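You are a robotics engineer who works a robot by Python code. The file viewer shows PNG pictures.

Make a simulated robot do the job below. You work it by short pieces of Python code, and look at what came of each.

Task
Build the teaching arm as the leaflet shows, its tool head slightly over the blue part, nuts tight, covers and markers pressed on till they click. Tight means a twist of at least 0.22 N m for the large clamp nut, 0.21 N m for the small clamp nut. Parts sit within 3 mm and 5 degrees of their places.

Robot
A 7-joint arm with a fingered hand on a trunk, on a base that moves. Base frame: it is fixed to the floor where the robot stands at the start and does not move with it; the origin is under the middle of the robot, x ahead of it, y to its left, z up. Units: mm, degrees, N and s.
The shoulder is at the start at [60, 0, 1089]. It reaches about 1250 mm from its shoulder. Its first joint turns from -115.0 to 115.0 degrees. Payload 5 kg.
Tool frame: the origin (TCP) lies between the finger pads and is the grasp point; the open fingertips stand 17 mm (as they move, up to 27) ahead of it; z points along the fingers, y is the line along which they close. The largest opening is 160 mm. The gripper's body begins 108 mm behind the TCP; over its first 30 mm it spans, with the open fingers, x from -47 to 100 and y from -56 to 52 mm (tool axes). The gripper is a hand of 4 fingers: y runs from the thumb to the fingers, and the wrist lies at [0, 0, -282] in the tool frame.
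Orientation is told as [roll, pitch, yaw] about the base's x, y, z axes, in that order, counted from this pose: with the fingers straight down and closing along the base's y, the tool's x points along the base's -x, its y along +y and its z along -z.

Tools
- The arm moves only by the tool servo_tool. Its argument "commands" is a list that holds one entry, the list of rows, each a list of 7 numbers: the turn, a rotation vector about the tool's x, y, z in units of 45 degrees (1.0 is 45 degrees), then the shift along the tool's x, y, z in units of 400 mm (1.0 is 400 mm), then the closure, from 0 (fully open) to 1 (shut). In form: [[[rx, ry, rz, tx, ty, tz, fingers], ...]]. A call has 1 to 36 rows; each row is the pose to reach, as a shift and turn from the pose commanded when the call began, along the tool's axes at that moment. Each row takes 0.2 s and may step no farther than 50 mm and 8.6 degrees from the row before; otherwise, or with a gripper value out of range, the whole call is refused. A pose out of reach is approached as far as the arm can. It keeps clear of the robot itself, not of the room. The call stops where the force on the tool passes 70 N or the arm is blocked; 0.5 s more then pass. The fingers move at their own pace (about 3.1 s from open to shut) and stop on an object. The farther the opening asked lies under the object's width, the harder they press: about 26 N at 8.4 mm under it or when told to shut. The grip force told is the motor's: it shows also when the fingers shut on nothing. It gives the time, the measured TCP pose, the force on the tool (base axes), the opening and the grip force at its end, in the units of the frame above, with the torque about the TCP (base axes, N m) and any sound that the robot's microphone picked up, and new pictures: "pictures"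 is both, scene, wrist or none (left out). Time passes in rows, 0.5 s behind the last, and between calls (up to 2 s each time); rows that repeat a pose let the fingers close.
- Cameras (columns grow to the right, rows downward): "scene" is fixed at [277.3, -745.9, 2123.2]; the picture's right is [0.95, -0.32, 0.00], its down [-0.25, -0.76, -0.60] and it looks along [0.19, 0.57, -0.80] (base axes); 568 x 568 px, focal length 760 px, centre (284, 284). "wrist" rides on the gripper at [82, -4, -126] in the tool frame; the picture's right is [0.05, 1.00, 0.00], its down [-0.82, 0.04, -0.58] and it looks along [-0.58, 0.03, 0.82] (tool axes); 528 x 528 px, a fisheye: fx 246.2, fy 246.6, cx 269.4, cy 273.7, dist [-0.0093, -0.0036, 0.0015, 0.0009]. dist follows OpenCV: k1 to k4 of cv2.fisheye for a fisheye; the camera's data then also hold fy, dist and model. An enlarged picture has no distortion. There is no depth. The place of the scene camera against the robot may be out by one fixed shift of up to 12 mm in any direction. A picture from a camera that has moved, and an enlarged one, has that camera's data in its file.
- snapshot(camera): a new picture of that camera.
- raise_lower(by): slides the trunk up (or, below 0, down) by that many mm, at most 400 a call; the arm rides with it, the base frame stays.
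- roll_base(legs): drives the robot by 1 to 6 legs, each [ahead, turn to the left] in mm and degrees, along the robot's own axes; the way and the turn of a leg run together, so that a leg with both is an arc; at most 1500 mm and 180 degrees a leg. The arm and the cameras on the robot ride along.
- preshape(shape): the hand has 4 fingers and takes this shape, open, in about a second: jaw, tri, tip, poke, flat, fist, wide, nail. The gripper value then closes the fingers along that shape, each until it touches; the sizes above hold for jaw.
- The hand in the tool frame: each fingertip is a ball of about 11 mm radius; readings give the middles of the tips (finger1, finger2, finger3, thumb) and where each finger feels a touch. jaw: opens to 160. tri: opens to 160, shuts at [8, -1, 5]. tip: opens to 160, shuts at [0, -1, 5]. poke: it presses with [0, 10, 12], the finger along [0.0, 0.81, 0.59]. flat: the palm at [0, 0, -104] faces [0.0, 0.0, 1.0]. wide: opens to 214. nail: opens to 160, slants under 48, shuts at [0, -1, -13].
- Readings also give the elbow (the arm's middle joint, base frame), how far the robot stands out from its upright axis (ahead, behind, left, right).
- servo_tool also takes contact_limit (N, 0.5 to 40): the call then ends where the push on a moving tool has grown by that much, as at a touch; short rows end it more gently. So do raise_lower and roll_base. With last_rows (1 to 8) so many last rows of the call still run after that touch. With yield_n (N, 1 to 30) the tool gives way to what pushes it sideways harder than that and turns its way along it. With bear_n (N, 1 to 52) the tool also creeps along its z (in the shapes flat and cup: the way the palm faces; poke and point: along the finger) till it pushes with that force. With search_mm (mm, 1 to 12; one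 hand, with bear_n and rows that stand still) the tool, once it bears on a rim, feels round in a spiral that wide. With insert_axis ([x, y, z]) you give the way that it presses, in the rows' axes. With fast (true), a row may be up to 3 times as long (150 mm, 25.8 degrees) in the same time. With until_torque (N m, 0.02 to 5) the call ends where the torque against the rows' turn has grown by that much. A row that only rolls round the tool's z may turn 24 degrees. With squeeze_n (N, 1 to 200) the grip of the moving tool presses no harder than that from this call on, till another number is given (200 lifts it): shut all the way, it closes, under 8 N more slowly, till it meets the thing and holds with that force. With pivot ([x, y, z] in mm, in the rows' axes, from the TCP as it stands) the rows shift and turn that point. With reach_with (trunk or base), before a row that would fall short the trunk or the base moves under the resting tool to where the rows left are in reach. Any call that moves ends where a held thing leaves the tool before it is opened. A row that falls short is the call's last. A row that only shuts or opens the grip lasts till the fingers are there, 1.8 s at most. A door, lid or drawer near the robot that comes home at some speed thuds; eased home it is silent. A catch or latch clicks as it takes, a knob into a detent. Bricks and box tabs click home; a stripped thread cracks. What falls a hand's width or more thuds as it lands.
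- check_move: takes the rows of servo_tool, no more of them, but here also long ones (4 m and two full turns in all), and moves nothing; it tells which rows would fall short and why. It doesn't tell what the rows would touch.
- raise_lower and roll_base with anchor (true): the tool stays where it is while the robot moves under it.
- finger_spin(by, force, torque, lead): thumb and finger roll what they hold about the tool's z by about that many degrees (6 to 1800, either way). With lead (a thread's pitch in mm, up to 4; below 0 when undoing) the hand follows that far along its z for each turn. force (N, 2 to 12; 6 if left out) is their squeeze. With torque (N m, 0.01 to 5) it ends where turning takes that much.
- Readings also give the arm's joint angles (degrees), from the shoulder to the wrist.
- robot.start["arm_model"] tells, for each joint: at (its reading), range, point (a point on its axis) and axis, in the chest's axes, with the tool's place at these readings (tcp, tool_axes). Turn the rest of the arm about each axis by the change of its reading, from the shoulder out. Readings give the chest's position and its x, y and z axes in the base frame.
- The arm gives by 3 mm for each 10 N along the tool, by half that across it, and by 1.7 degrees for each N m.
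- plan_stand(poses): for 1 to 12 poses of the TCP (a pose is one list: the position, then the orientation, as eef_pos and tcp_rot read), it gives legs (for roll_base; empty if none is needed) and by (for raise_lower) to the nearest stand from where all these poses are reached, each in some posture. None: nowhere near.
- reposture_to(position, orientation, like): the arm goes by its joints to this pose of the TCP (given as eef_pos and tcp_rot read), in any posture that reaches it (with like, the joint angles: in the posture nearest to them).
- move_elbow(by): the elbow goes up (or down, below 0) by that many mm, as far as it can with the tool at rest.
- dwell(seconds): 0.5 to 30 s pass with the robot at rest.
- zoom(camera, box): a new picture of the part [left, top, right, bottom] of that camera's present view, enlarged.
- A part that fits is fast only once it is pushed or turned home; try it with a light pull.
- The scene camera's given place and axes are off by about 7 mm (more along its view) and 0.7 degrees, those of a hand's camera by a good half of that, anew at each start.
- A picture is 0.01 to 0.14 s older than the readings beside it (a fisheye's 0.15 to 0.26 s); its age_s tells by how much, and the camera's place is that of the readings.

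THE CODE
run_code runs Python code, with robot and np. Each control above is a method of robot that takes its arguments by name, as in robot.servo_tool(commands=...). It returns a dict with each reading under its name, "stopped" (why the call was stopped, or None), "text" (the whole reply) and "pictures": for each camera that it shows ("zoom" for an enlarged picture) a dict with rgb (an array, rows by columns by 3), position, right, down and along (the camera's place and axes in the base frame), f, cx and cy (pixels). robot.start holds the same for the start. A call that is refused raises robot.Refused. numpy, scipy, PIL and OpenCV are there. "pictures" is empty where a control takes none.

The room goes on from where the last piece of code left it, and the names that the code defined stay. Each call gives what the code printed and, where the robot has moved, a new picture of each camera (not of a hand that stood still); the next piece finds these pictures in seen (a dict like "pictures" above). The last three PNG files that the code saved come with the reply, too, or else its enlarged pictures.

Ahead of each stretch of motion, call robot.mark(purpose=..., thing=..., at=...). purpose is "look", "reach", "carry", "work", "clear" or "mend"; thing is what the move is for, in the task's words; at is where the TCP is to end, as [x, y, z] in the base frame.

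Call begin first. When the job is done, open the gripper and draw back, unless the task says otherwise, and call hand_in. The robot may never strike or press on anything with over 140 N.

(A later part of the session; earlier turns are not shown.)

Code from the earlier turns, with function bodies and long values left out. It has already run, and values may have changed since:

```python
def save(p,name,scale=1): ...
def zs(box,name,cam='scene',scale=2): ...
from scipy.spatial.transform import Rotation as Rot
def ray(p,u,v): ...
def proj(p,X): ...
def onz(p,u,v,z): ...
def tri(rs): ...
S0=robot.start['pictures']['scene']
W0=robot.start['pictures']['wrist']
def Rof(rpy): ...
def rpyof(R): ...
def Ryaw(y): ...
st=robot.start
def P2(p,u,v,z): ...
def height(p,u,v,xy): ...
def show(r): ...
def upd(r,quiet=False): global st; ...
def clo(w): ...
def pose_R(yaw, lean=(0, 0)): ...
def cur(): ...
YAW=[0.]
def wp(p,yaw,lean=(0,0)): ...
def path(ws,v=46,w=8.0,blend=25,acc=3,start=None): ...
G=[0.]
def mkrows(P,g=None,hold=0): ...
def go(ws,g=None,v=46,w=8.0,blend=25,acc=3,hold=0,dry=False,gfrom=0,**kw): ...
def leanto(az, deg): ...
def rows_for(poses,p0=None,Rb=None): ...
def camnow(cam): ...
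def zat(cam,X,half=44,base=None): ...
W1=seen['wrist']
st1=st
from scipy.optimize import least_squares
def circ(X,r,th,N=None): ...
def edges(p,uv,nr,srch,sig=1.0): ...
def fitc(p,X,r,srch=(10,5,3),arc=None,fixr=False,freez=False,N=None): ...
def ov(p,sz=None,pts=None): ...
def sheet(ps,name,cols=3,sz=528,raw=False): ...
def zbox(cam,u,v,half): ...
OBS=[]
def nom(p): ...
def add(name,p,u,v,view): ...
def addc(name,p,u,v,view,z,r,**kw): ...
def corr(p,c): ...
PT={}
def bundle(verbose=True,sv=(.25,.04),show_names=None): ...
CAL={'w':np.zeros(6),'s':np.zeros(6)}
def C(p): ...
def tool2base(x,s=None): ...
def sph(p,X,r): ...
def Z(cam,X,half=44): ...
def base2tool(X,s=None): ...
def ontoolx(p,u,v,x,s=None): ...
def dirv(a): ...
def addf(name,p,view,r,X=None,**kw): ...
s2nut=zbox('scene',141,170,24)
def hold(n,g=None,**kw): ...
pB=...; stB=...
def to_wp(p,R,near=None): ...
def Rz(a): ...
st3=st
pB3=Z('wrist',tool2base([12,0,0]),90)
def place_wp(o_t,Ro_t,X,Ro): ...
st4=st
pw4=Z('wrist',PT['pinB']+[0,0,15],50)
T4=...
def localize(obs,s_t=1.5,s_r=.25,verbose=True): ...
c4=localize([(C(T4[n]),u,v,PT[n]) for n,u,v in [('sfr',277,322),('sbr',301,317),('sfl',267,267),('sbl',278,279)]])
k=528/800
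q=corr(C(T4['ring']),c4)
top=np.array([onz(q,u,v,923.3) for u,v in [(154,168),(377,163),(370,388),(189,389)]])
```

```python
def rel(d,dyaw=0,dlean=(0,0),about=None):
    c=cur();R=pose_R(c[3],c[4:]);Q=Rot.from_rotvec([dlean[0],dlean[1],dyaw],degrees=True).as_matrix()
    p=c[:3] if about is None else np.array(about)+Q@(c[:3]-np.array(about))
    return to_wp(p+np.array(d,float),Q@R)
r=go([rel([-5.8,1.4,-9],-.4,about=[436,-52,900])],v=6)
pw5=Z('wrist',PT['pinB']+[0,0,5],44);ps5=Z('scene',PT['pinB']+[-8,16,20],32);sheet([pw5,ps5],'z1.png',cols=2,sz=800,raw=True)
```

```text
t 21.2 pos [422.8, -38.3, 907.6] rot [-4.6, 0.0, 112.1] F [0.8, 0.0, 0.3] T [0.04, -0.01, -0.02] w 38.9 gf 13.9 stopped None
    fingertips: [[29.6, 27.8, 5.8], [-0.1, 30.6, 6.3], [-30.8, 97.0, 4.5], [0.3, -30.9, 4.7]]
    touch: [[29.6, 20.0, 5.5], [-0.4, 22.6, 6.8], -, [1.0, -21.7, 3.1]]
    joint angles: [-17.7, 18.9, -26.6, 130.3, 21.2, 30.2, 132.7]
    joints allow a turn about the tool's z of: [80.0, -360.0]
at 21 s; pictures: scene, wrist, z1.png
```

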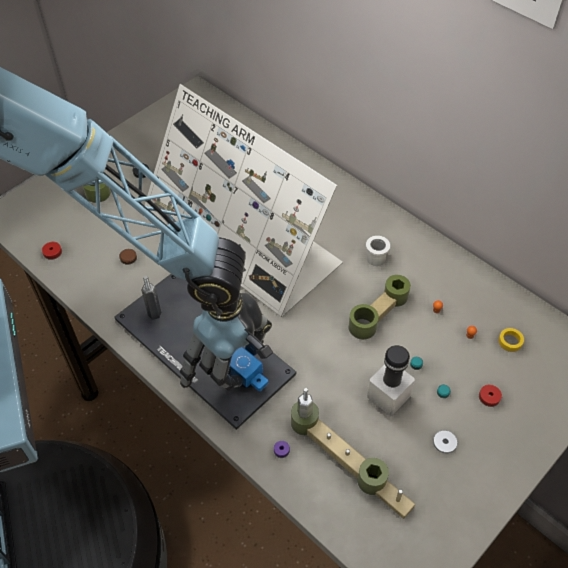

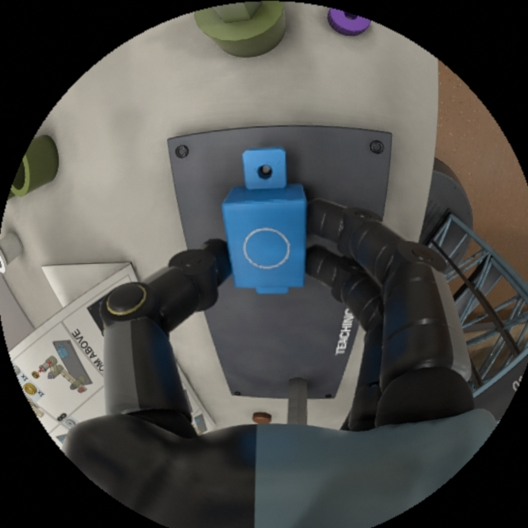

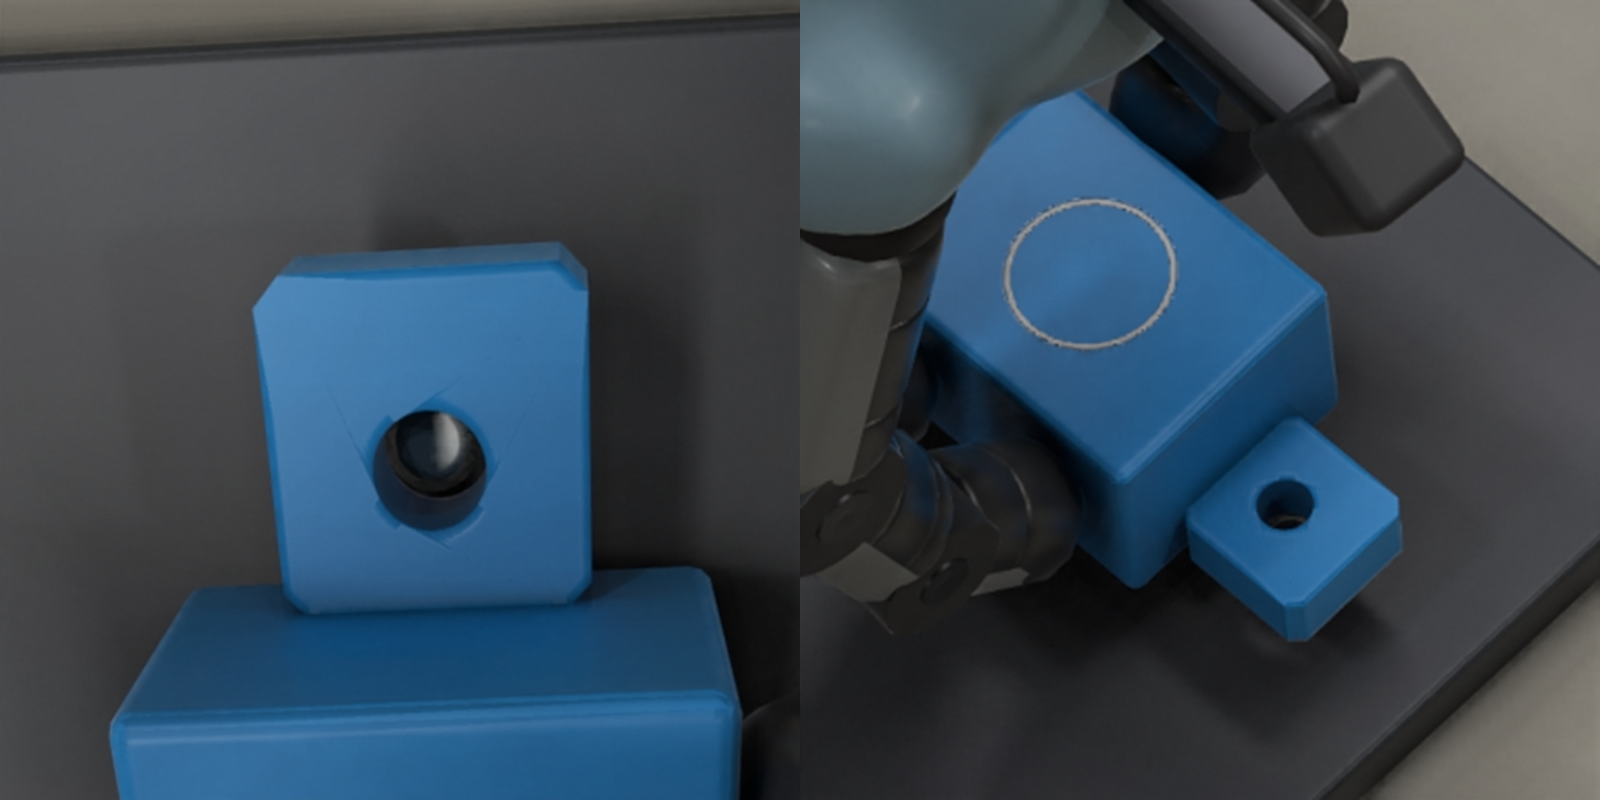

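```python
r=go([rel([0,0,-22])],v=4,contact_limit=5)
pw6=Z('wrist',PT['pinB']+[0,0,0],44);ps6=Z('scene',PT['pinB']+[-8,16,5],32);sheet([pw6,ps6],'z1.png',cols=2,sz=800,raw=True)
```

```text
t 22.5 pos [423.2, -37.8, 905.5] rot [-4.6, 0.0, 112.1] F [0.7, 0.4, 0.8] T [0.02, 0.01, -0.03] w 39.1 gf 13.9 stopped stopped in row 4: the force on the tool changed by as much as was asked; the commanded pose now lies on the row's line, as far along as the tool got
    fingertips: [[29.6, 27.8, 5.8], [-0.1, 30.6, 6.3], [-30.8, 97.0, 4.5], [0.3, -30.9, 4.7]]
    touch: [[28.9, 20.2, 5.4], [-1.0, 23.0, 6.3], -, [1.8, -21.5, 3.1]]
    joint angles: [-17.5, 19.1, -26.4, 130.4, 21.5, 30.0, 132.4]
    joints allow a turn about the tool's z of: [80.0, -360.0]
    stopped in row 4: the force on the tool changed by as much as was asked; the commanded pose now lies on the row's line, as far along as the tool got
at 22 s; pictures: scene, wrist, z1.png
```

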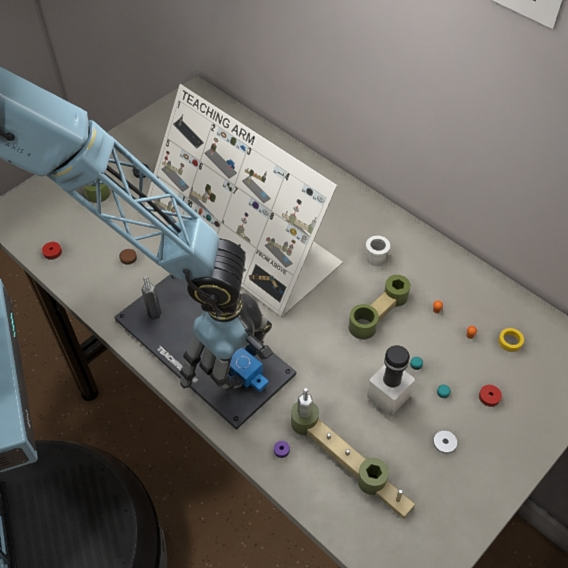

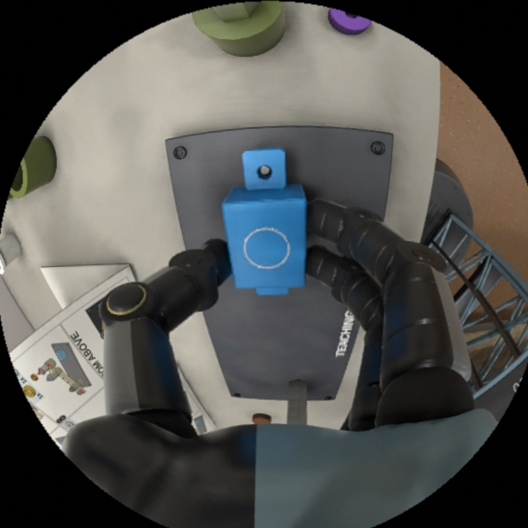

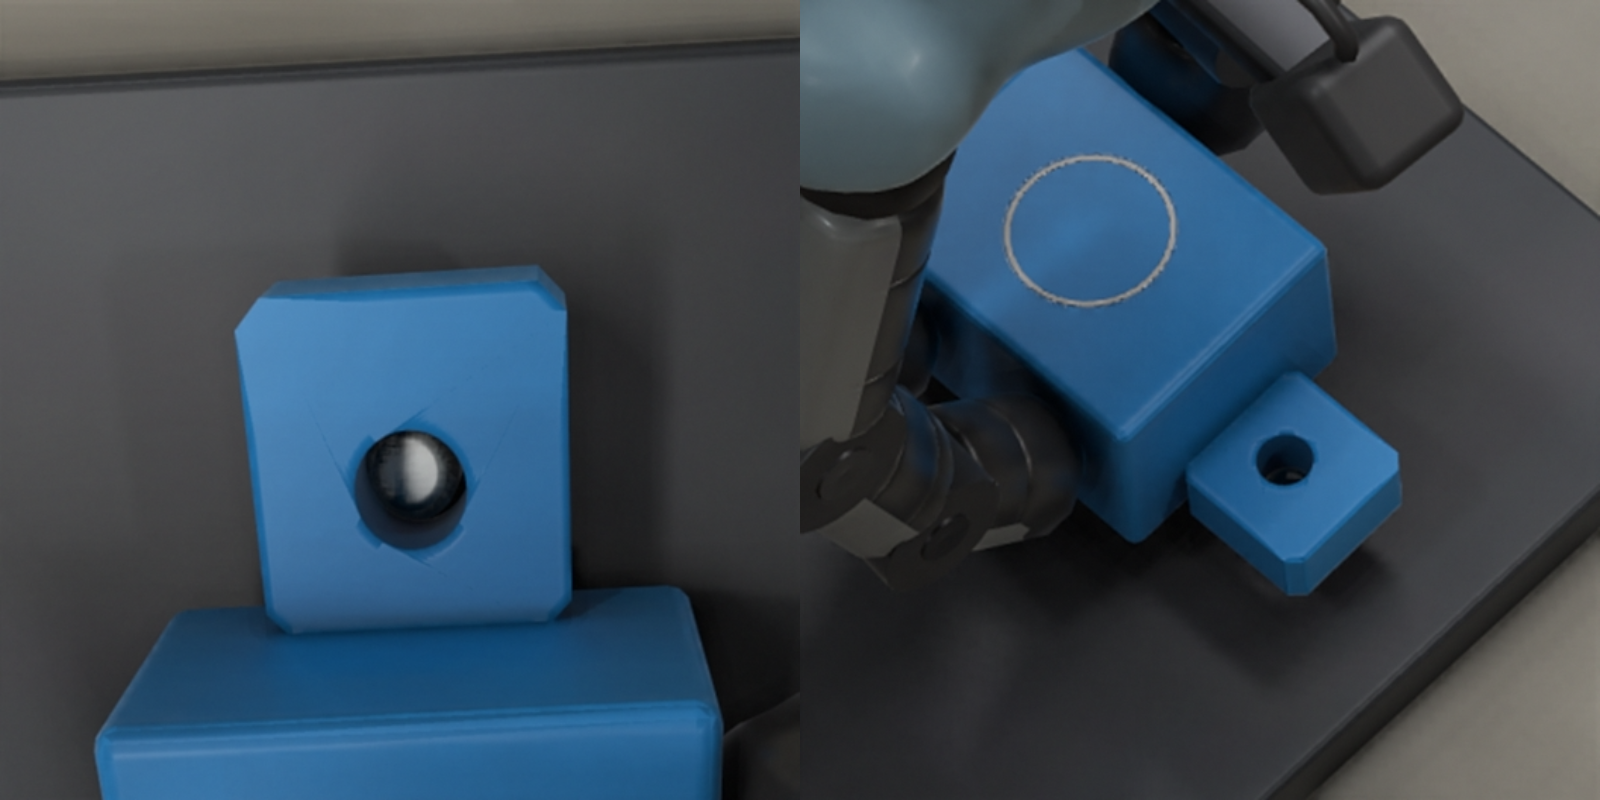

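```python
def linefit(p,a,b,srch=(8,4)):
    a=np.array(a,float);b=np.array(b,float)
    for sr in srch:
        t=np.linspace(0,1,60)[:,None];uv=a+(b-a)*t;d=(b-a)/np.linalg.norm(b-a);nr=np.tile([d[1],-d[0]],(60,1))
        E,g,ok=edges(p,uv,nr,sr);off=((E-uv)*nr).sum(1)
        o=least_squares(lambda q:(q[0]*(1-t[:,0])+q[1]*t[:,0]-off)[ok],[0,0],loss='cauchy',f_scale=.5)
        a=a+nr[0]*o.x[0];b=b+nr[0]*o.x[1]
    p.setdefault('_ov',[]).append((a+(b-a)*t,None));return a,b
def planeof(p,a,b):
    n=np.cross(ray(p,*a)[1],ray(p,*b)[1]);return n/np.linalg.norm(n)
def azel(d): return round(float(np.degrees(np.arctan2(d[1],d[0]))),2),round(float(np.degrees(np.arcsin(d[2]/np.linalg.norm(d)))),2)
pbig=C(zbox('wrist',272,230,115));save(pbig,'z1.png',2)
pblk=C(zbox('wrist',266,235,64));save(pblk,'z2.png',2)
```

```text
at 22 s; pictures: z1.png, z2.png
```

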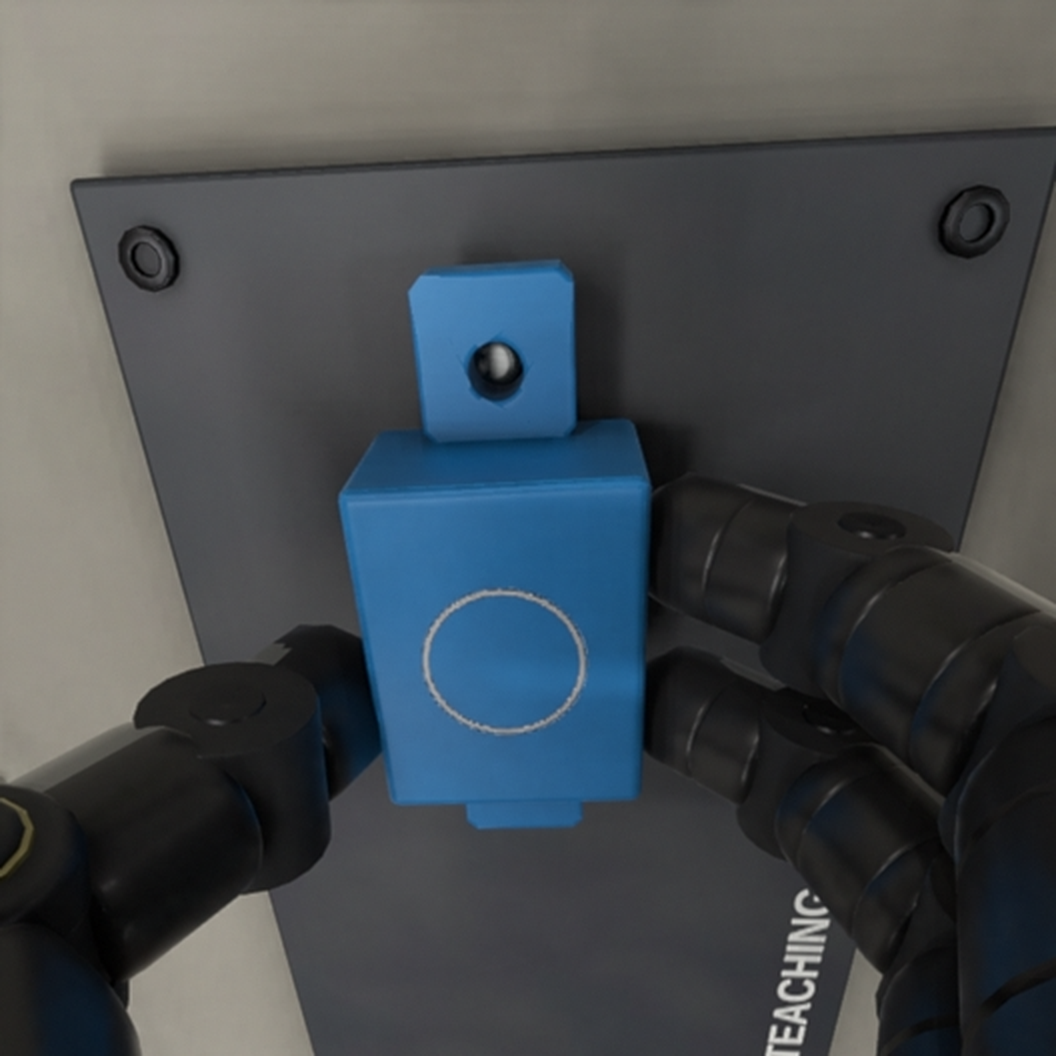

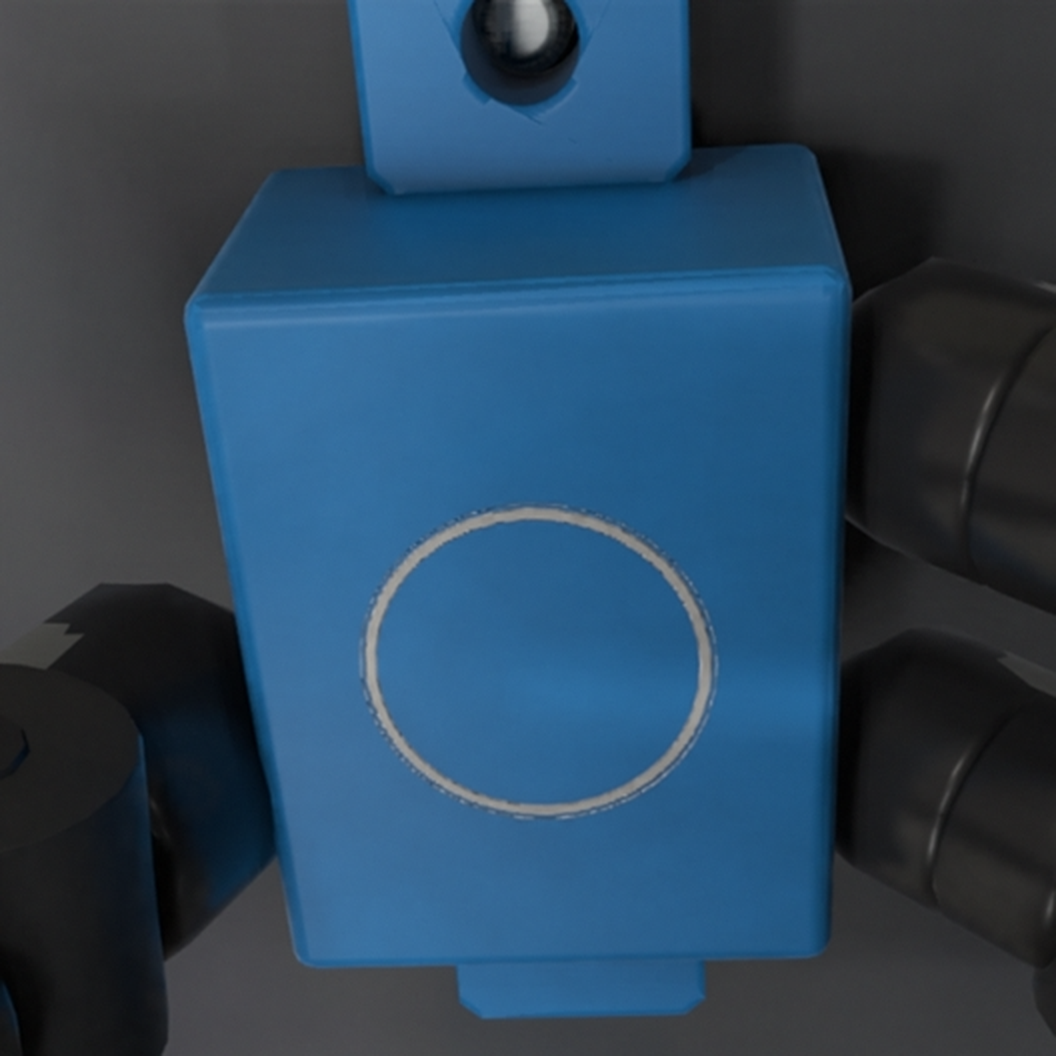

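```python
def L(p,a,b,**k): return planeof(p,*linefit(p,np.array(a)/2,np.array(b)/2,**k))
def sg(d,ref): return d if d@ref>0 else -d
bl=L(pblk,(187,335),(294,940),srch=(4,2));br_=L(pblk,(850,310),(831,930),srch=(4,2))
bf=L(pblk,(320,967),(810,957),srch=(4,2));bn=L(pblk,(290,170),(790,145),srch=(3,2))
pl=L(pbig,(75,205),(200,650),srch=(4,2));pr=L(pbig,(1050,215),(965,535),srch=(4,2))
pl2=planeof(pbig,*linefit(pbig,(50,146),(155,522),srch=(3,2)))
pn=L(pbig,(90,179),(1040,128),srch=(4,2))
print('block long',azel(sg(np.cross(bl,br_),dirv(-62))),'short',azel(sg(np.cross(bf,bn),dirv(28))))
print('plate long',azel(sg(np.cross(pl,pr),dirv(-62))))
up=np.array([0,0,1.])
for n,N in dict(bl=bl,br=br_,pl=pl,pr=pr).items(): print(n,azel(sg(np.cross(N,up),dirv(-62))))
for n,N in dict(bf=bf,bn=bn,pn=pn).items(): print(n,azel(sg(np.cross(N,up),dirv(28))))
c6=localize([(pbig,978/2,221/2,PT['sfr']),(pbig,146/2,259/2,PT['sbr'])])
q=corr(pblk,c6);X=fitc(q,onz(q,269,331,913),12.5,srch=(8,5));print(X, 'hole',onz(q,260,20,891))
```

```text
block long (-61.97, 0.6) short (28.11, 2.21)
plate long (-62.7, 0.19)
bl (-61.79, 0.0)
br (-62.01, 0.0)
pl (-62.6, 0.0)
pr (-62.78, 0.0)
bf (29.84, -0.0)
bn (28.66, -0.0)
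pn (27.27, -0.0)
view corr [-0.42 -2.53  1.1   0.1  -0.05  0.01] res [0.23 0.21]
(array([429.4, -51.3, 913. ]), np.float64(12.100710886387963), np.float64(0.7416666666666667)) hole [447.7 -84.6 891. ]
at 22 s; pictures: none, as the robot has not moved
```

```python
a=dirv(-62.7)*-2.0
w1=rel([0.5,1.2,0.3],-.75,a[:2],about=[430.5,-51,880]);w2=w1+[0,0,-19,0,0,0]
r=go([w1,w2],v=4,w=1.5,blend=0,acc=1,contact_limit=5)
pw6=Z('wrist',PT['pinB']+[0,0,0],44);ps6=Z('scene',PT['pinB']+[-8,16,5],32);sheet([pw6,ps6],'z1.png',cols=2,sz=800,raw=True)
```

```text
t 23.7 pos [423.9, -36.8, 904.9] rot [-2.8, 0.1, 111.1] F [0.5, -0.5, 0.2] T [0.02, 0.01, 0.01] w 39.1 gf 13.9 stopped stopped in row 4: the force on the tool changed by as much as was asked; the commanded pose now lies on the row's line, as far along as the tool got
    fingertips: [[29.6, 27.8, 5.8], [-0.1, 30.6, 6.3], [-30.8, 97.0, 4.5], [0.3, -30.9, 4.7]]
    touch: [[28.6, 19.4, 5.8], [-0.9, 22.9, 6.6], -, [0.8, -21.7, 3.0]]
    joint angles: [-19.3, 20.0, -27.8, 129.2, 19.8, 31.9, 135.6]
    joints allow a turn about the tool's z of: [80.0, -360.0]
    stopped in row 4: the force on the tool changed by as much as was asked; the commanded pose now lies on the row's line, as far along as the tool got
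at 24 s; pictures: scene, wrist, z1.png
```

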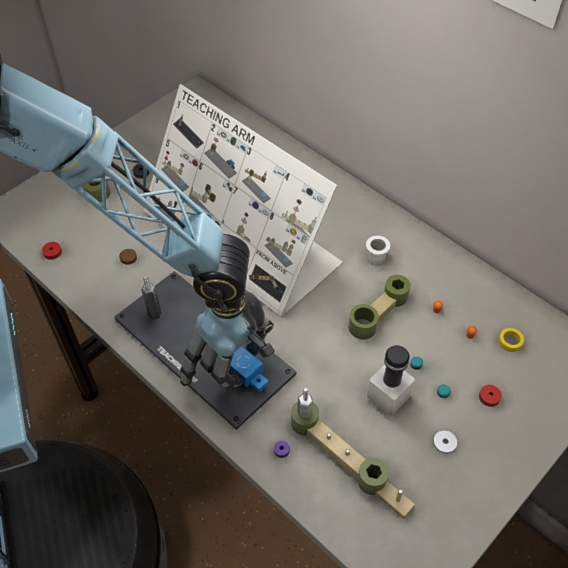

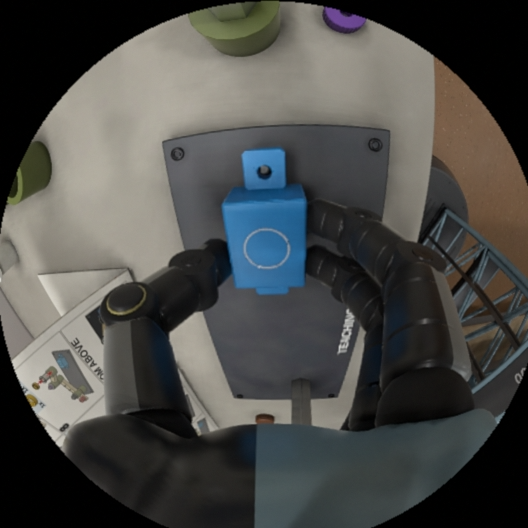

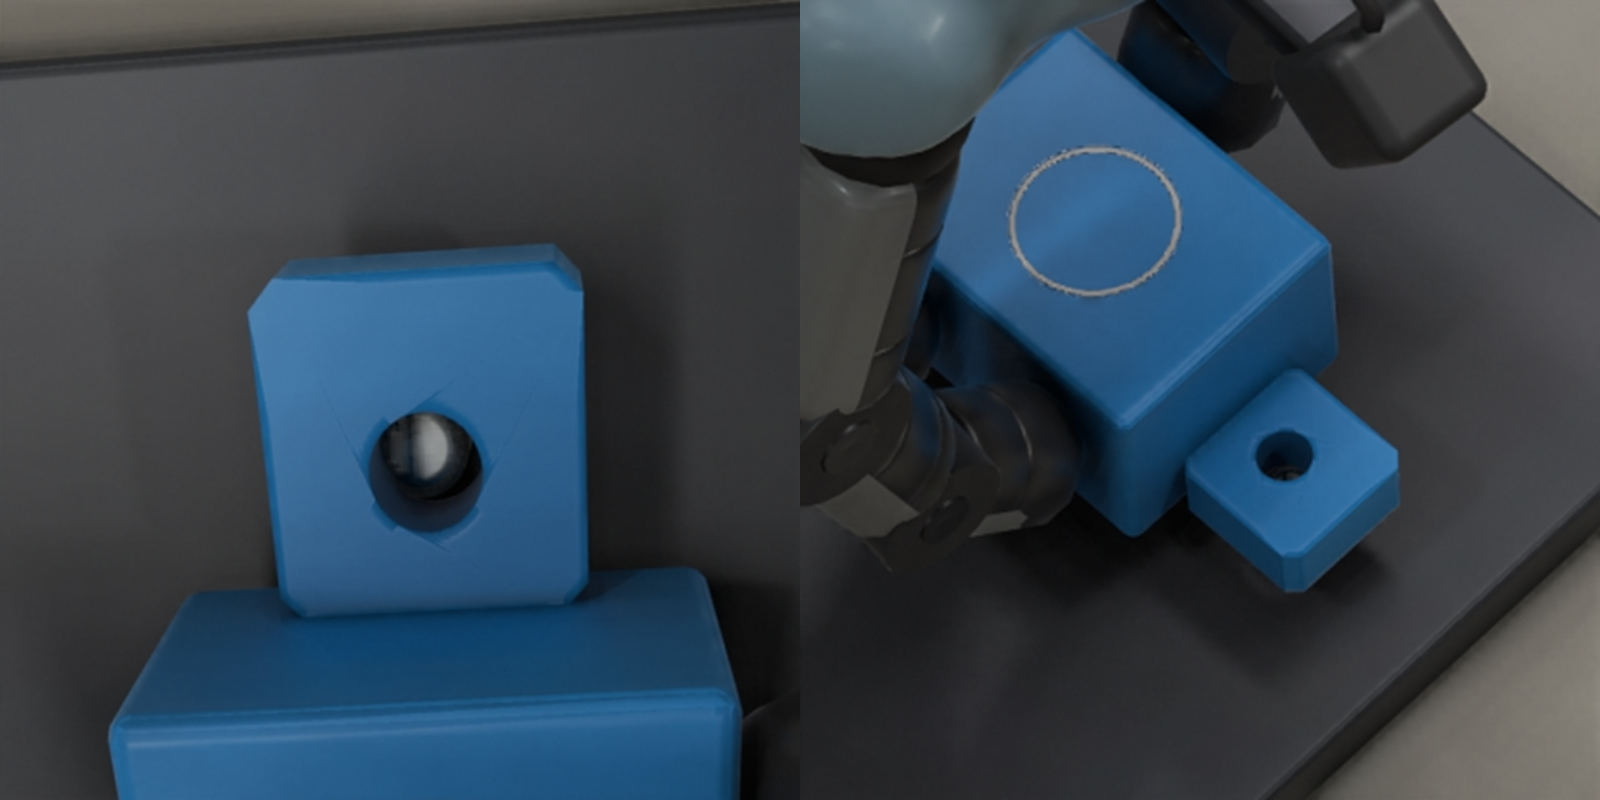

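```python
pbig=C(zbox('wrist',272,230,115));pblk=C(zbox('wrist',266,235,64));ph=C(zbox('wrist',264,171,12))
bl=L(pblk,(187,335),(294,940),srch=(6,3,2));br_=L(pblk,(850,310),(831,930),srch=(6,3,2))
bf=L(pblk,(320,962),(810,953),srch=(6,3,2));bn=L(pblk,(290,170),(790,145),srch=(6,3,2))
Wn=C(camnow('wrist'))
def Lw(p,X1,X2,**k): return planeof(p,*linefit(p,*proj(p,[X1,X2]),**k))
ax=dirv(-62.72);dp=dirv(27.28)
pl=Lw(pbig,PT['sbr']+11*dp+5*ax,PT['sbr']+11*dp-70*ax,srch=(14,5,2));pr=Lw(pbig,PT['sfr']-11*dp,PT['sfr']-11*dp-50*ax,srch=(14,5,2))
print('block long',azel(sg(np.cross(bl,br_),dirv(-62))),'short',azel(sg(np.cross(bf,bn),dirv(28))))
print('plate long',azel(sg(np.cross(pl,pr),dirv(-62))))
for n,N in dict(bl=bl,br=br_,pl=pl,pr=pr).items(): print(n,azel(sg(np.cross(N,up),dirv(-62))))
im=dict(ph);im['rgb']=(255*(ph['rgb']/255.)**.5).astype(np.uint8)
sheet([pbig,pblk,im],'z1.png')
```

```text
block long (-62.95, 1.04) short (28.27, -1.0)
plate long (-62.67, 0.1)
bl (-62.66, 0.0)
br (-63.05, 0.0)
pl (-62.62, 0.0)
pr (-62.71, 0.0)
at 24 s; pictures: z1.png
```

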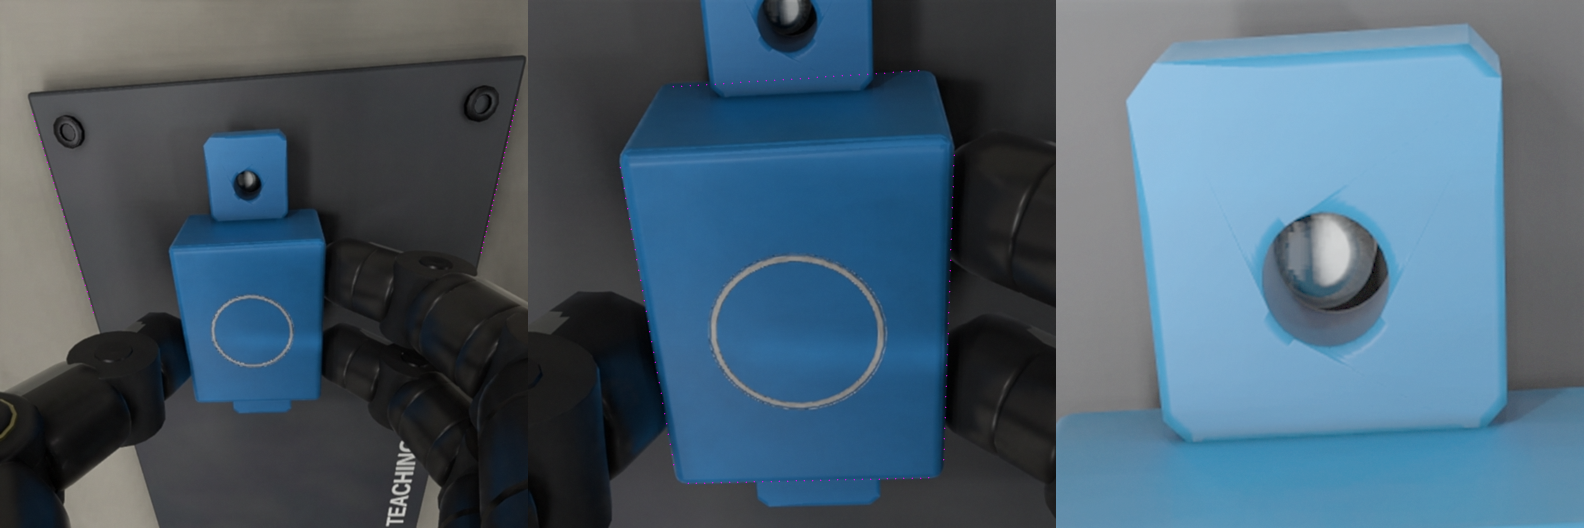

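```python
def down_axis():
    return [float(x) for x in Rof(st['tcp_rot']).T@np.array([0,0,-1.])]
def press(n=6,tgt=None,g=None,**kw):
    q=cur() if tgt is None else tgt
    rows,gl=mkrows(np.array([q]*n),g)
    r=robot.servo_tool(commands=[rows],insert_axis=down_axis(),**kw);G[0]=gl;return upd(r)
robot.mark(purpose='work',thing='blue part',at=[424,-37,890])
r=press(6,rel(0.4*dp,.25,about=[431,-50,880]),bear_n=9,search_mm=2)
pw6=Z('wrist',PT['pinB']+[0,0,0],44);ps6=Z('scene',PT['pinB']+[-8,16,0],32);sheet([pw6,ps6],'z1.png',cols=2,sz=800,raw=True)
```

```text
t 42.0 pos [424.5, -36.0, 888.2] rot [-2.7, 0.1, 111.0] F [-1.5, -0.3, 1.4] T [0.0, 0.07, -0.04] w 38.9 gf 13.4 stopped None
    mean force: [0.68, 0.75, 3.97]
    fingertips: [[29.6, 27.8, 5.8], [-0.1, 30.6, 6.3], [-30.8, 97.0, 4.5], [0.3, -30.9, 4.7]]
    touch: [[29.3, 18.7, 6.6], [-1.5, 23.4, 6.4], -, [0.7, -22.3, 3.2]]
    joint angles: [-18.7, 21.9, -27.1, 129.4, 22.0, 30.3, 133.7]
    joints allow a turn about the tool's z of: [80.0, -360.0]
    the tool went since the first touch: [0.8, 0.2, -0.1]
at 42 s; pictures: scene, wrist, z1.png
```

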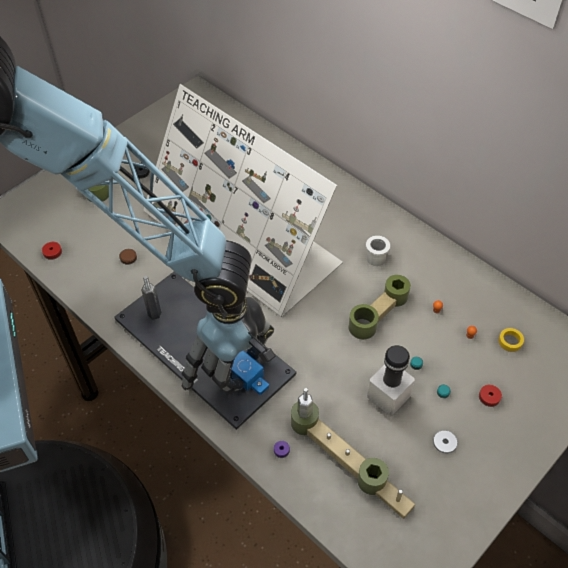

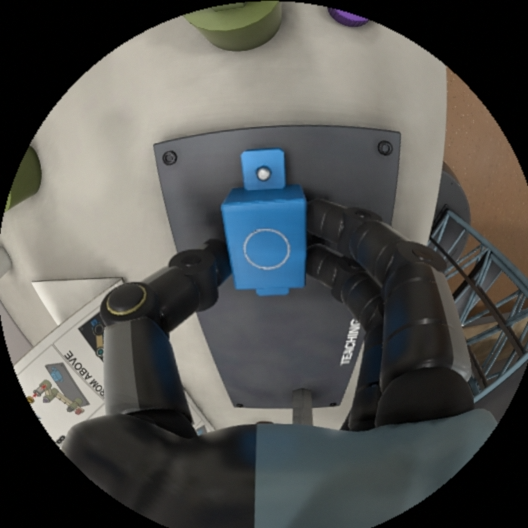

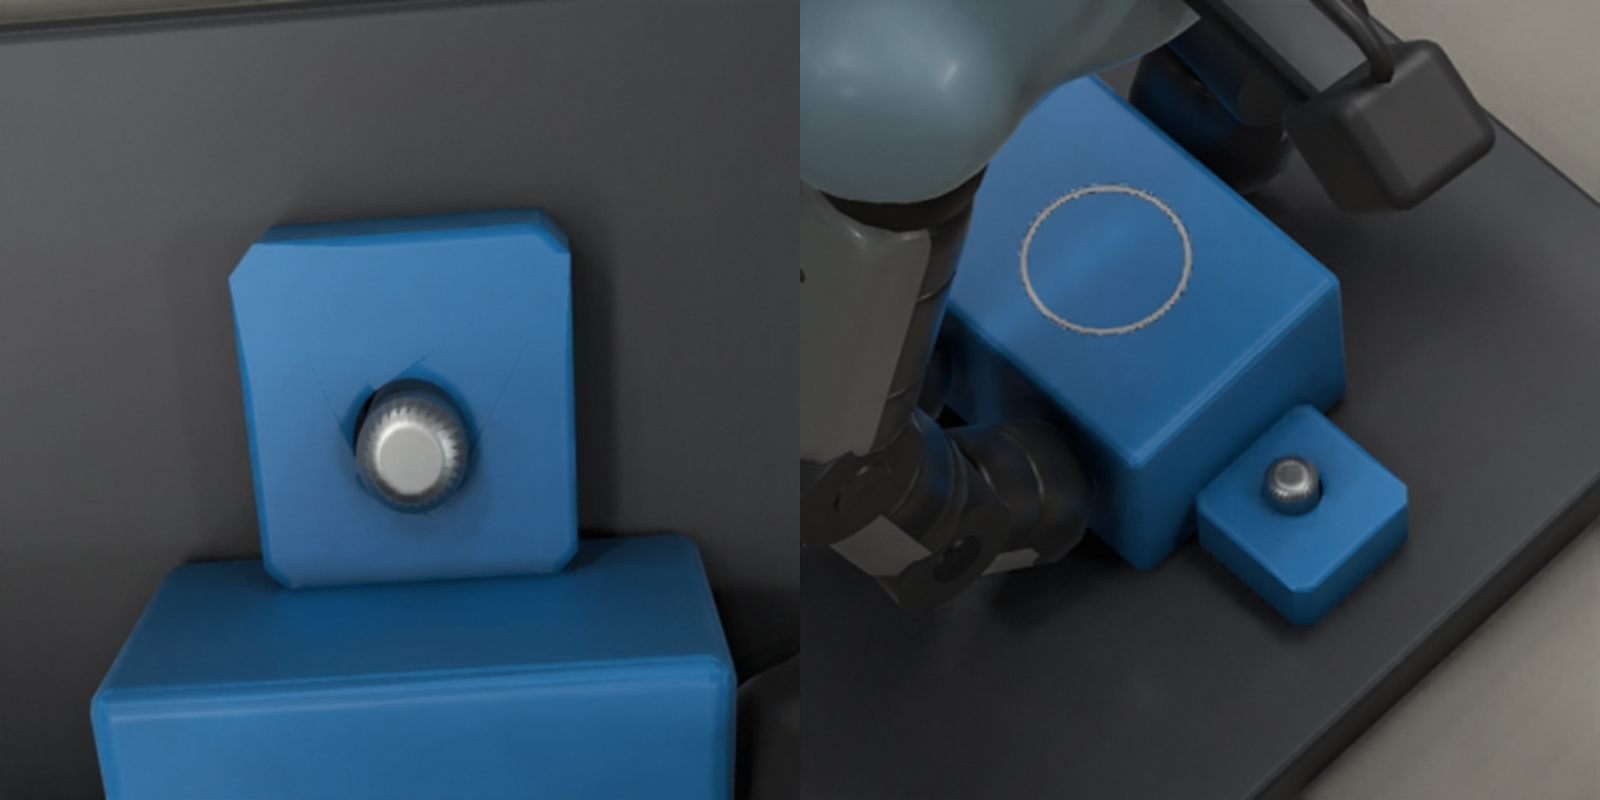

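```python
# camera mount in the tool frame, from earlier pictures
ms=[];mp=[]
for s_,p_ in [(robot.start,W0),(st1,W1),(stB,nom(pB)),(st3,nom(pB3)),(st4,nom(pw4)),(st,nom(pw6))]:
    Rt=Rof(s_['tcp_rot']);ms.append(Rt.T@np.stack([p_['right'],p_['down'],p_['along']],1));mp.append(Rt.T@(p_['position']-s_['eef_pos']))
MR=Rot.from_matrix(np.array(ms)).mean().as_matrix();MP=np.mean(mp,0);print(MP,np.std(mp,0))
EST=dict(p=np.array(st['eef_pos'],float),R=Rof(st['tcp_rot']),vp=np.full(3,.8**2),vr=.18**2)
SP,SR=.8,.18
def filt(r,pp=None,Rp=None,free=(),qp=.15,qr=.03):
    zp=np.array(r['eef_pos'],float);zR=Rof(r['tcp_rot'])
    if pp is None: EST.update(p=zp,R=zR,vp=np.full(3,SP**2),vr=SR**2);return
    d=np.linalg.norm(pp-EST['p']);vp=EST['vp']+qp**2+(d*.001)**2+EST['vr']*np.radians(d)**2;vr=EST['vr']+qr**2+(d*.0002)**2
    for i in free: vp[i]=1e4
    ip=zp-pp;ir=Rot.from_matrix(zR@Rp.T).as_rotvec(degrees=True)
    if np.abs(ip[[i for i in range(3) if i not in free]]).max(initial=0)>4 or np.abs(ir).max()>1: vp=vp+1e4;vr+=100;print('   !! far from the commanded pose')
    K=vp/(vp+SP**2);Kr=vr/(vr+SR**2)
    EST.update(p=pp+K*ip,R=Rot.from_rotvec(Kr*ir,degrees=True).as_matrix()@Rp,vp=vp*(1-K),vr=vr*(1-Kr))
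    with np.printoptions(precision=2): print('   est',EST['p'],'innov',ip,ir)
def cur(): return to_wp(EST['p'],EST['R'])
def tool2base(x): return EST['p']+np.array(x,float)@EST['R'].T
def base2tool(X): return (np.array(X,float)-EST['p'])@EST['R']
def down_axis(): return [float(x) for x in EST['R'].T@np.array([0,0,-1.])]
def mkrows(P,g=None,hold=0):
    g=G[0] if g is None else g
    gs=list(g) if hasattr(g,'__len__') else [g]*len(P)
    poses=[(q[:3],pose_R(q[3],q[4:]),gg) for q,gg in zip(P,gs)];poses+=[poses[-1]]*hold
    return rows_for(poses,EST['p'],EST['R']),gs[-1]
def send(P,g=None,hold=0,**kw):
    P=np.array(P);rows,gl=mkrows(P,g,hold);c=cur()
    r=robot.servo_tool(commands=[rows],**kw);G[0]=gl;upd(r);e=P[-1];free=()
    if r['stopped']:
        Q=np.vstack([c,P]);s=np.linspace(0,len(Q)-1,3000);Q=np.stack([np.interp(s,np.arange(len(Q)),Q[:,k]) for k in range(6)],1)
        dy=(Q[:,3]-rpyof(Rof(r['tcp_rot']))[2]+180)%360-180
        e=Q[(np.linalg.norm(Q[:,:3]-r['eef_pos'],axis=1)+np.abs(dy)*(np.ptp(Q[:,3])>10)).argmin()];free=(2,)
    if 'bear_n' in kw: free=(2,)
    if 'search_mm' in kw or 'yield_n' in kw: free=(0,1,2)
    YAW[0]=e[3];filt(r,e[:3].copy(),pose_R(e[3],e[4:]),free);return r
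def go(ws,g=None,v=46,w=8.0,blend=25,acc=3,hold=0,dry=False,gfrom=0,wait=0,g0=None,**kw):
    P=path(ws,v,w,blend,acc)
    if wait: P=np.vstack([[cur()]*wait,P])
    if gfrom and g is not None: g=[(G[0] if g0 is None else g0) if i<gfrom else g for i in range(len(P))]
    if dry:
        rows,_=mkrows(P,g,hold);print(len(rows),robot.check_move(commands=[rows[:36]])['text'].split('\n')[0]);return P
    return send(P,g,hold,**kw)
def hold(n,g=None,**kw):
    g=G[0] if g is None else g
    r=robot.servo_tool(commands=[[[0,0,0,0,0,0,g]]*n],**kw);G[0]=g;upd(r)
    if 'bear_n' in kw: filt(r,EST['p'],EST['R'],(2,))
    return r
def press(n=6,tgt=None,g=None,**kw): return send([cur() if tgt is None else tgt]*n,g,insert_axis=down_axis(),**kw)
def C(p):
    n=nom(p);q=corr({k:v for k,v in n.items() if k!='_ov'},CAL['w'] if n['rgb'].shape[0]==528 else CAL['s']);q['_nom']=n;return q
def fixpose(p):
    if p['rgb'].shape[0]==528:
        p=dict(p);p['position']=tool2base(MP);p['right'],p['down'],p['along']=(EST['R']@MR).T
    return p
def camnow(cam): return fixpose(robot.snapshot(camera=cam)['pictures'][cam])
def zbox(cam,u,v,half):
    n=528 if cam=='wrist' else 568
    u=int(np.clip(round(u),half,n-half));v=int(np.clip(round(v),half,n-half))
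    return fixpose(robot.zoom(camera=cam,box=[u-half,v-half,u+half,v+half])['pictures']['zoom'])
BASEP={'wrist':{k:v for k,v in W0.items()},'scene':{k:v for k,v in S0.items()}}
def Z(cam,X,half=44):
    b=C(fixpose(BASEP[cam]));u,v=proj(b,X)[0];return C(zbox(cam,u,v,half))
def mark(purpose,thing,at): robot.mark(purpose=purpose,thing=thing,at=[round(float(x),1) for x in at[:3]])
print(PT['spacer'],PT['stud1'])
yS=-175;gS=PT['spacer']-8*dirv(yS+180);gS[2]=853.5+33
c0=cur()
ws=[c0+[0,0,110,5,0,0],wp([370,100,1045],-225),wp([265,420,1030],yS-5),wp(gS+[0,0,55],yS)]
P=go(ws,dry=True,wait=2);print(P[::3])
```

```text
[  81.8   -3.7 -125.8] [0.9 1.1 0.6]
[256.4 515.8 891.5] [301.9 141.5 985.7]
21 every row is in reach
[[ 424.5  -36.   888.2 -249.     0.9   -2.6]
 [ 424.5  -36.   931.7 -247.     0.9   -2.6]
 [ 398.2   29.7 1020.8 -234.8    0.5   -1.3]
 [ 353.9  149.1 1042.6 -218.1    0.    -0. ]
 [ 313.3  272.9 1036.9 -200.7    0.     0. ]
 [ 272.9  396.6 1029.7 -183.4    0.     0. ]
 [ 252.6  491.4  963.5 -176.2    0.     0. ]]
at 42 s; pictures: scene, wrist
```

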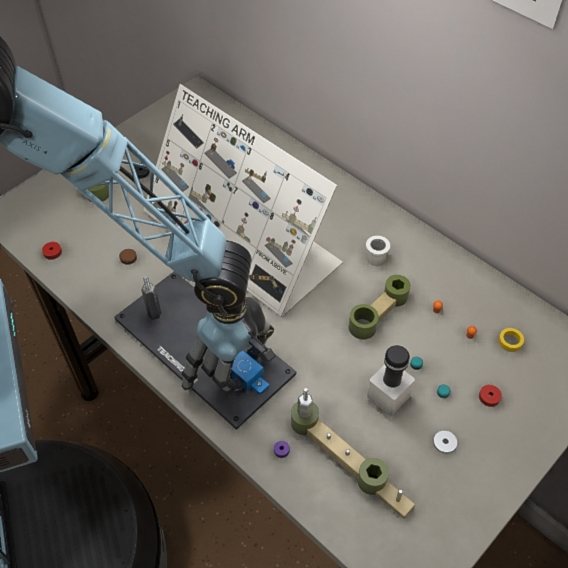

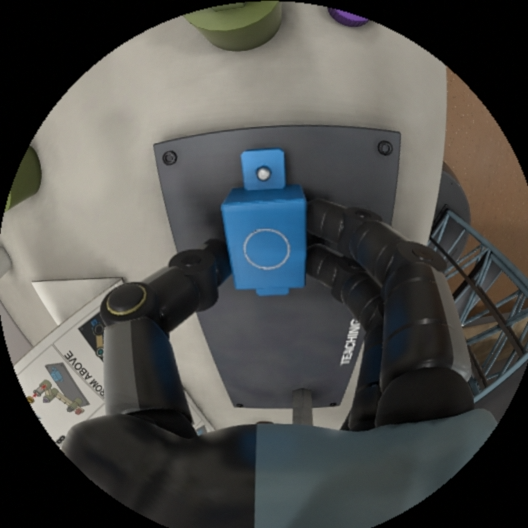

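```python
with np.printoptions(precision=2):
    for a_,b_ in zip(mp,ms): print(a_,Rot.from_matrix(b_@MR.T).as_rotvec(degrees=True))
mark('clear','blue part',c0[:3]+[0,0,110])
r=hold(1,clo(60))
mark('reach','green spacer',gS)
r=go(ws,g=clo(80))
pS=Z('wrist',PT['spacer'],50);pN=Z('wrist',[360,545,865],30);pR2=Z('wrist',PT['red2'],24);sheet([pS,pN,pR2],'z1.png',raw=True)
```

```text
[  82.18   -5.78 -125.95] [ 0.1  -0.13 -0.06]
[  82.13   -2.91 -125.82] [-0.15  0.02 -0.04]
[  80.04   -2.89 -126.92] [ 0.08 -0.02  0.01]
[  82.84   -3.09 -124.91] [0.02 0.01 0.08]
[  81.82   -3.2  -125.65] [-0.06  0.03  0.04]
[  81.95   -4.54 -125.58] [ 0.02  0.08 -0.04]
t 43.8 pos [424.6, -36.0, 887.7] rot [-2.7, 0.2, 111.2] F [-0.1, 0.0, 0.9] T [0.01, 0.01, 0.03] w 59.5 gf 0.0 stopped None
    mean force: [-0.25, 0.15, 0.57]
    fingertips: [[29.6, 40.2, 5.8], [0.5, 39.1, 7.0], [-30.5, 121.8, -13.9], [0.7, -41.7, 4.0]]
    joint angles: [-18.6, 21.9, -27.0, 129.5, 22.0, 30.1, 133.6]
    joints allow a turn about the tool's z of: [80.0, -360.0]
t 48.1 pos [245.5, 514.2, 938.4] rot [0.5, 0.0, -174.7] F [0.3, 0.2, -0.1] T [0.01, 0.0, 0.03] w 79.4 gf 0.0 stopped None
    fingertips: [[30.0, 50.3, 5.5], [-0.1, 50.0, 7.2], [-29.8, 121.9, -11.9], [0.3, -52.5, 4.0]]
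    joint angles: [-60.0, 25.3, -2.1, 110.7, 0.9, 44.3, 142.4]
    joints allow a turn about the tool's z of: [60.0, -360.0]
   est [245.88 514.31 938.8 ] innov [-2.97 -0.86 -3.1 ] [-0.5  -0.04  0.3 ]
at 48 s; pictures: scene, wrist, z1.png
```

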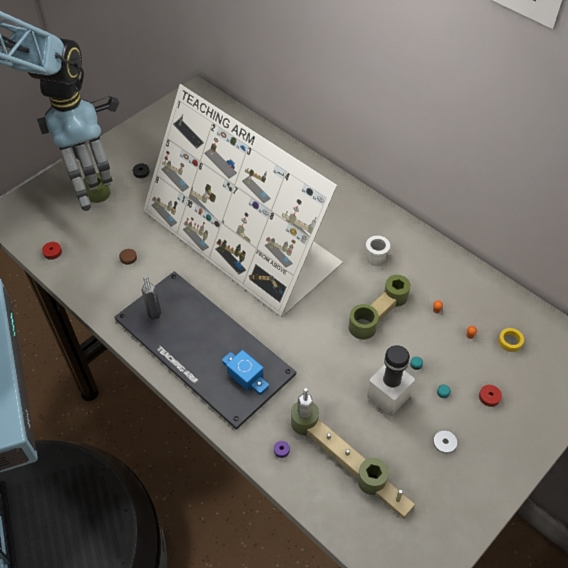

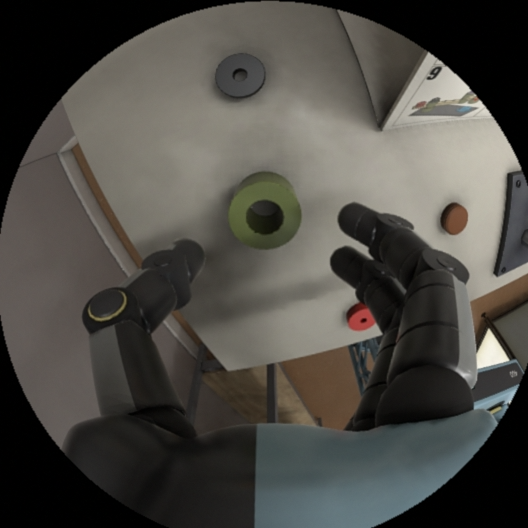

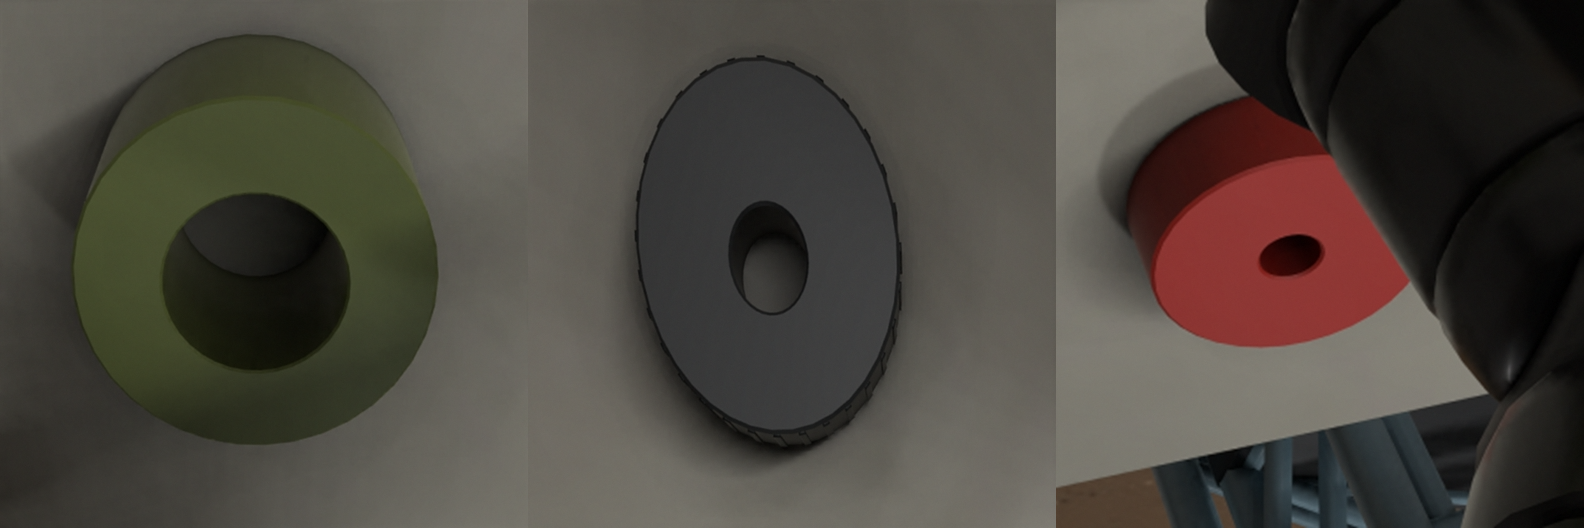

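```python
X=addf('spacer',pS,'W5',13.8,X=onz(pS,256,282,892));Xo=fitc(pS,X,27,arc=(60,300));print('outer',Xo)
addf('nut1',pN,'W5',5.2,X=onz(pN,240,258,866));print(fitc(pN,onz(pN,240,258,866),19));addf('nut1',C(s2nut),'S',5.2,X=onz(C(s2nut),281,272,866),srch=(6,3))
addf('red2',pR2,'W5',4.3,X=onz(pR2,235,255,866),srch=(6,3))
pBr=Z('wrist',[283,305,866],20);pP=Z('wrist',PT['sbl'],16);pP2=Z('wrist',PT['sfl'],16)
bundle(sv=(1.2,.2),verbose=False,show_names=['spacer','nut1','red2','stud1','red'])
sheet([pS,pN,pR2,pBr,pP,pP2],'z1.png')
```

```text
spacer W5 [255.6 517.1 892. ] 14.34 0.91
outer (array([255.4, 517. , 892. ]), np.float64(27.82267285651275), np.float64(0.9512195121951219))
nut1 W5 [364.1 550.8 866. ] 5.79 1.0
(array([364.3, 550.8, 866. ]), np.float64(18.719785369761663), np.float64(0.7333333333333333))
nut1 S [364.  547.7 866. ] 5.31 1.0
red2 W5 [131.7 378.9 866. ] 4.31 1.0
w [ 1.42  1.68 -0.21  0.12 -0.15  0.36] sd [1.09 1.01 1.02 0.1  0.13 0.14]
s [-2.74 14.68  3.72  0.04  0.07  0.52] sd [3.12 2.94 2.64 0.11 0.13 0.1 ]
rms 0.49 [('purple', 'W0', 1.2), ('sfr', 'W4', 1.1), ('sfr', 'S', 1.0), ('sfl', 'W4', 1.0)]
nut1 [364.  550.1 865.3] [1.6 1.7 1.2]
red [ 847.1 -237.1  865.9] [1.3 1.3 0.8]
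red2 [132.3 378.4 865.9] [1.4 1.6 0.8]
spacer [256.2 516.5 892.4] [1.5 1.6 0.9]
stud1 [301.7 142.2 985.9] [0.9 1.1 1. ]
at 48 s; pictures: z1.png
```

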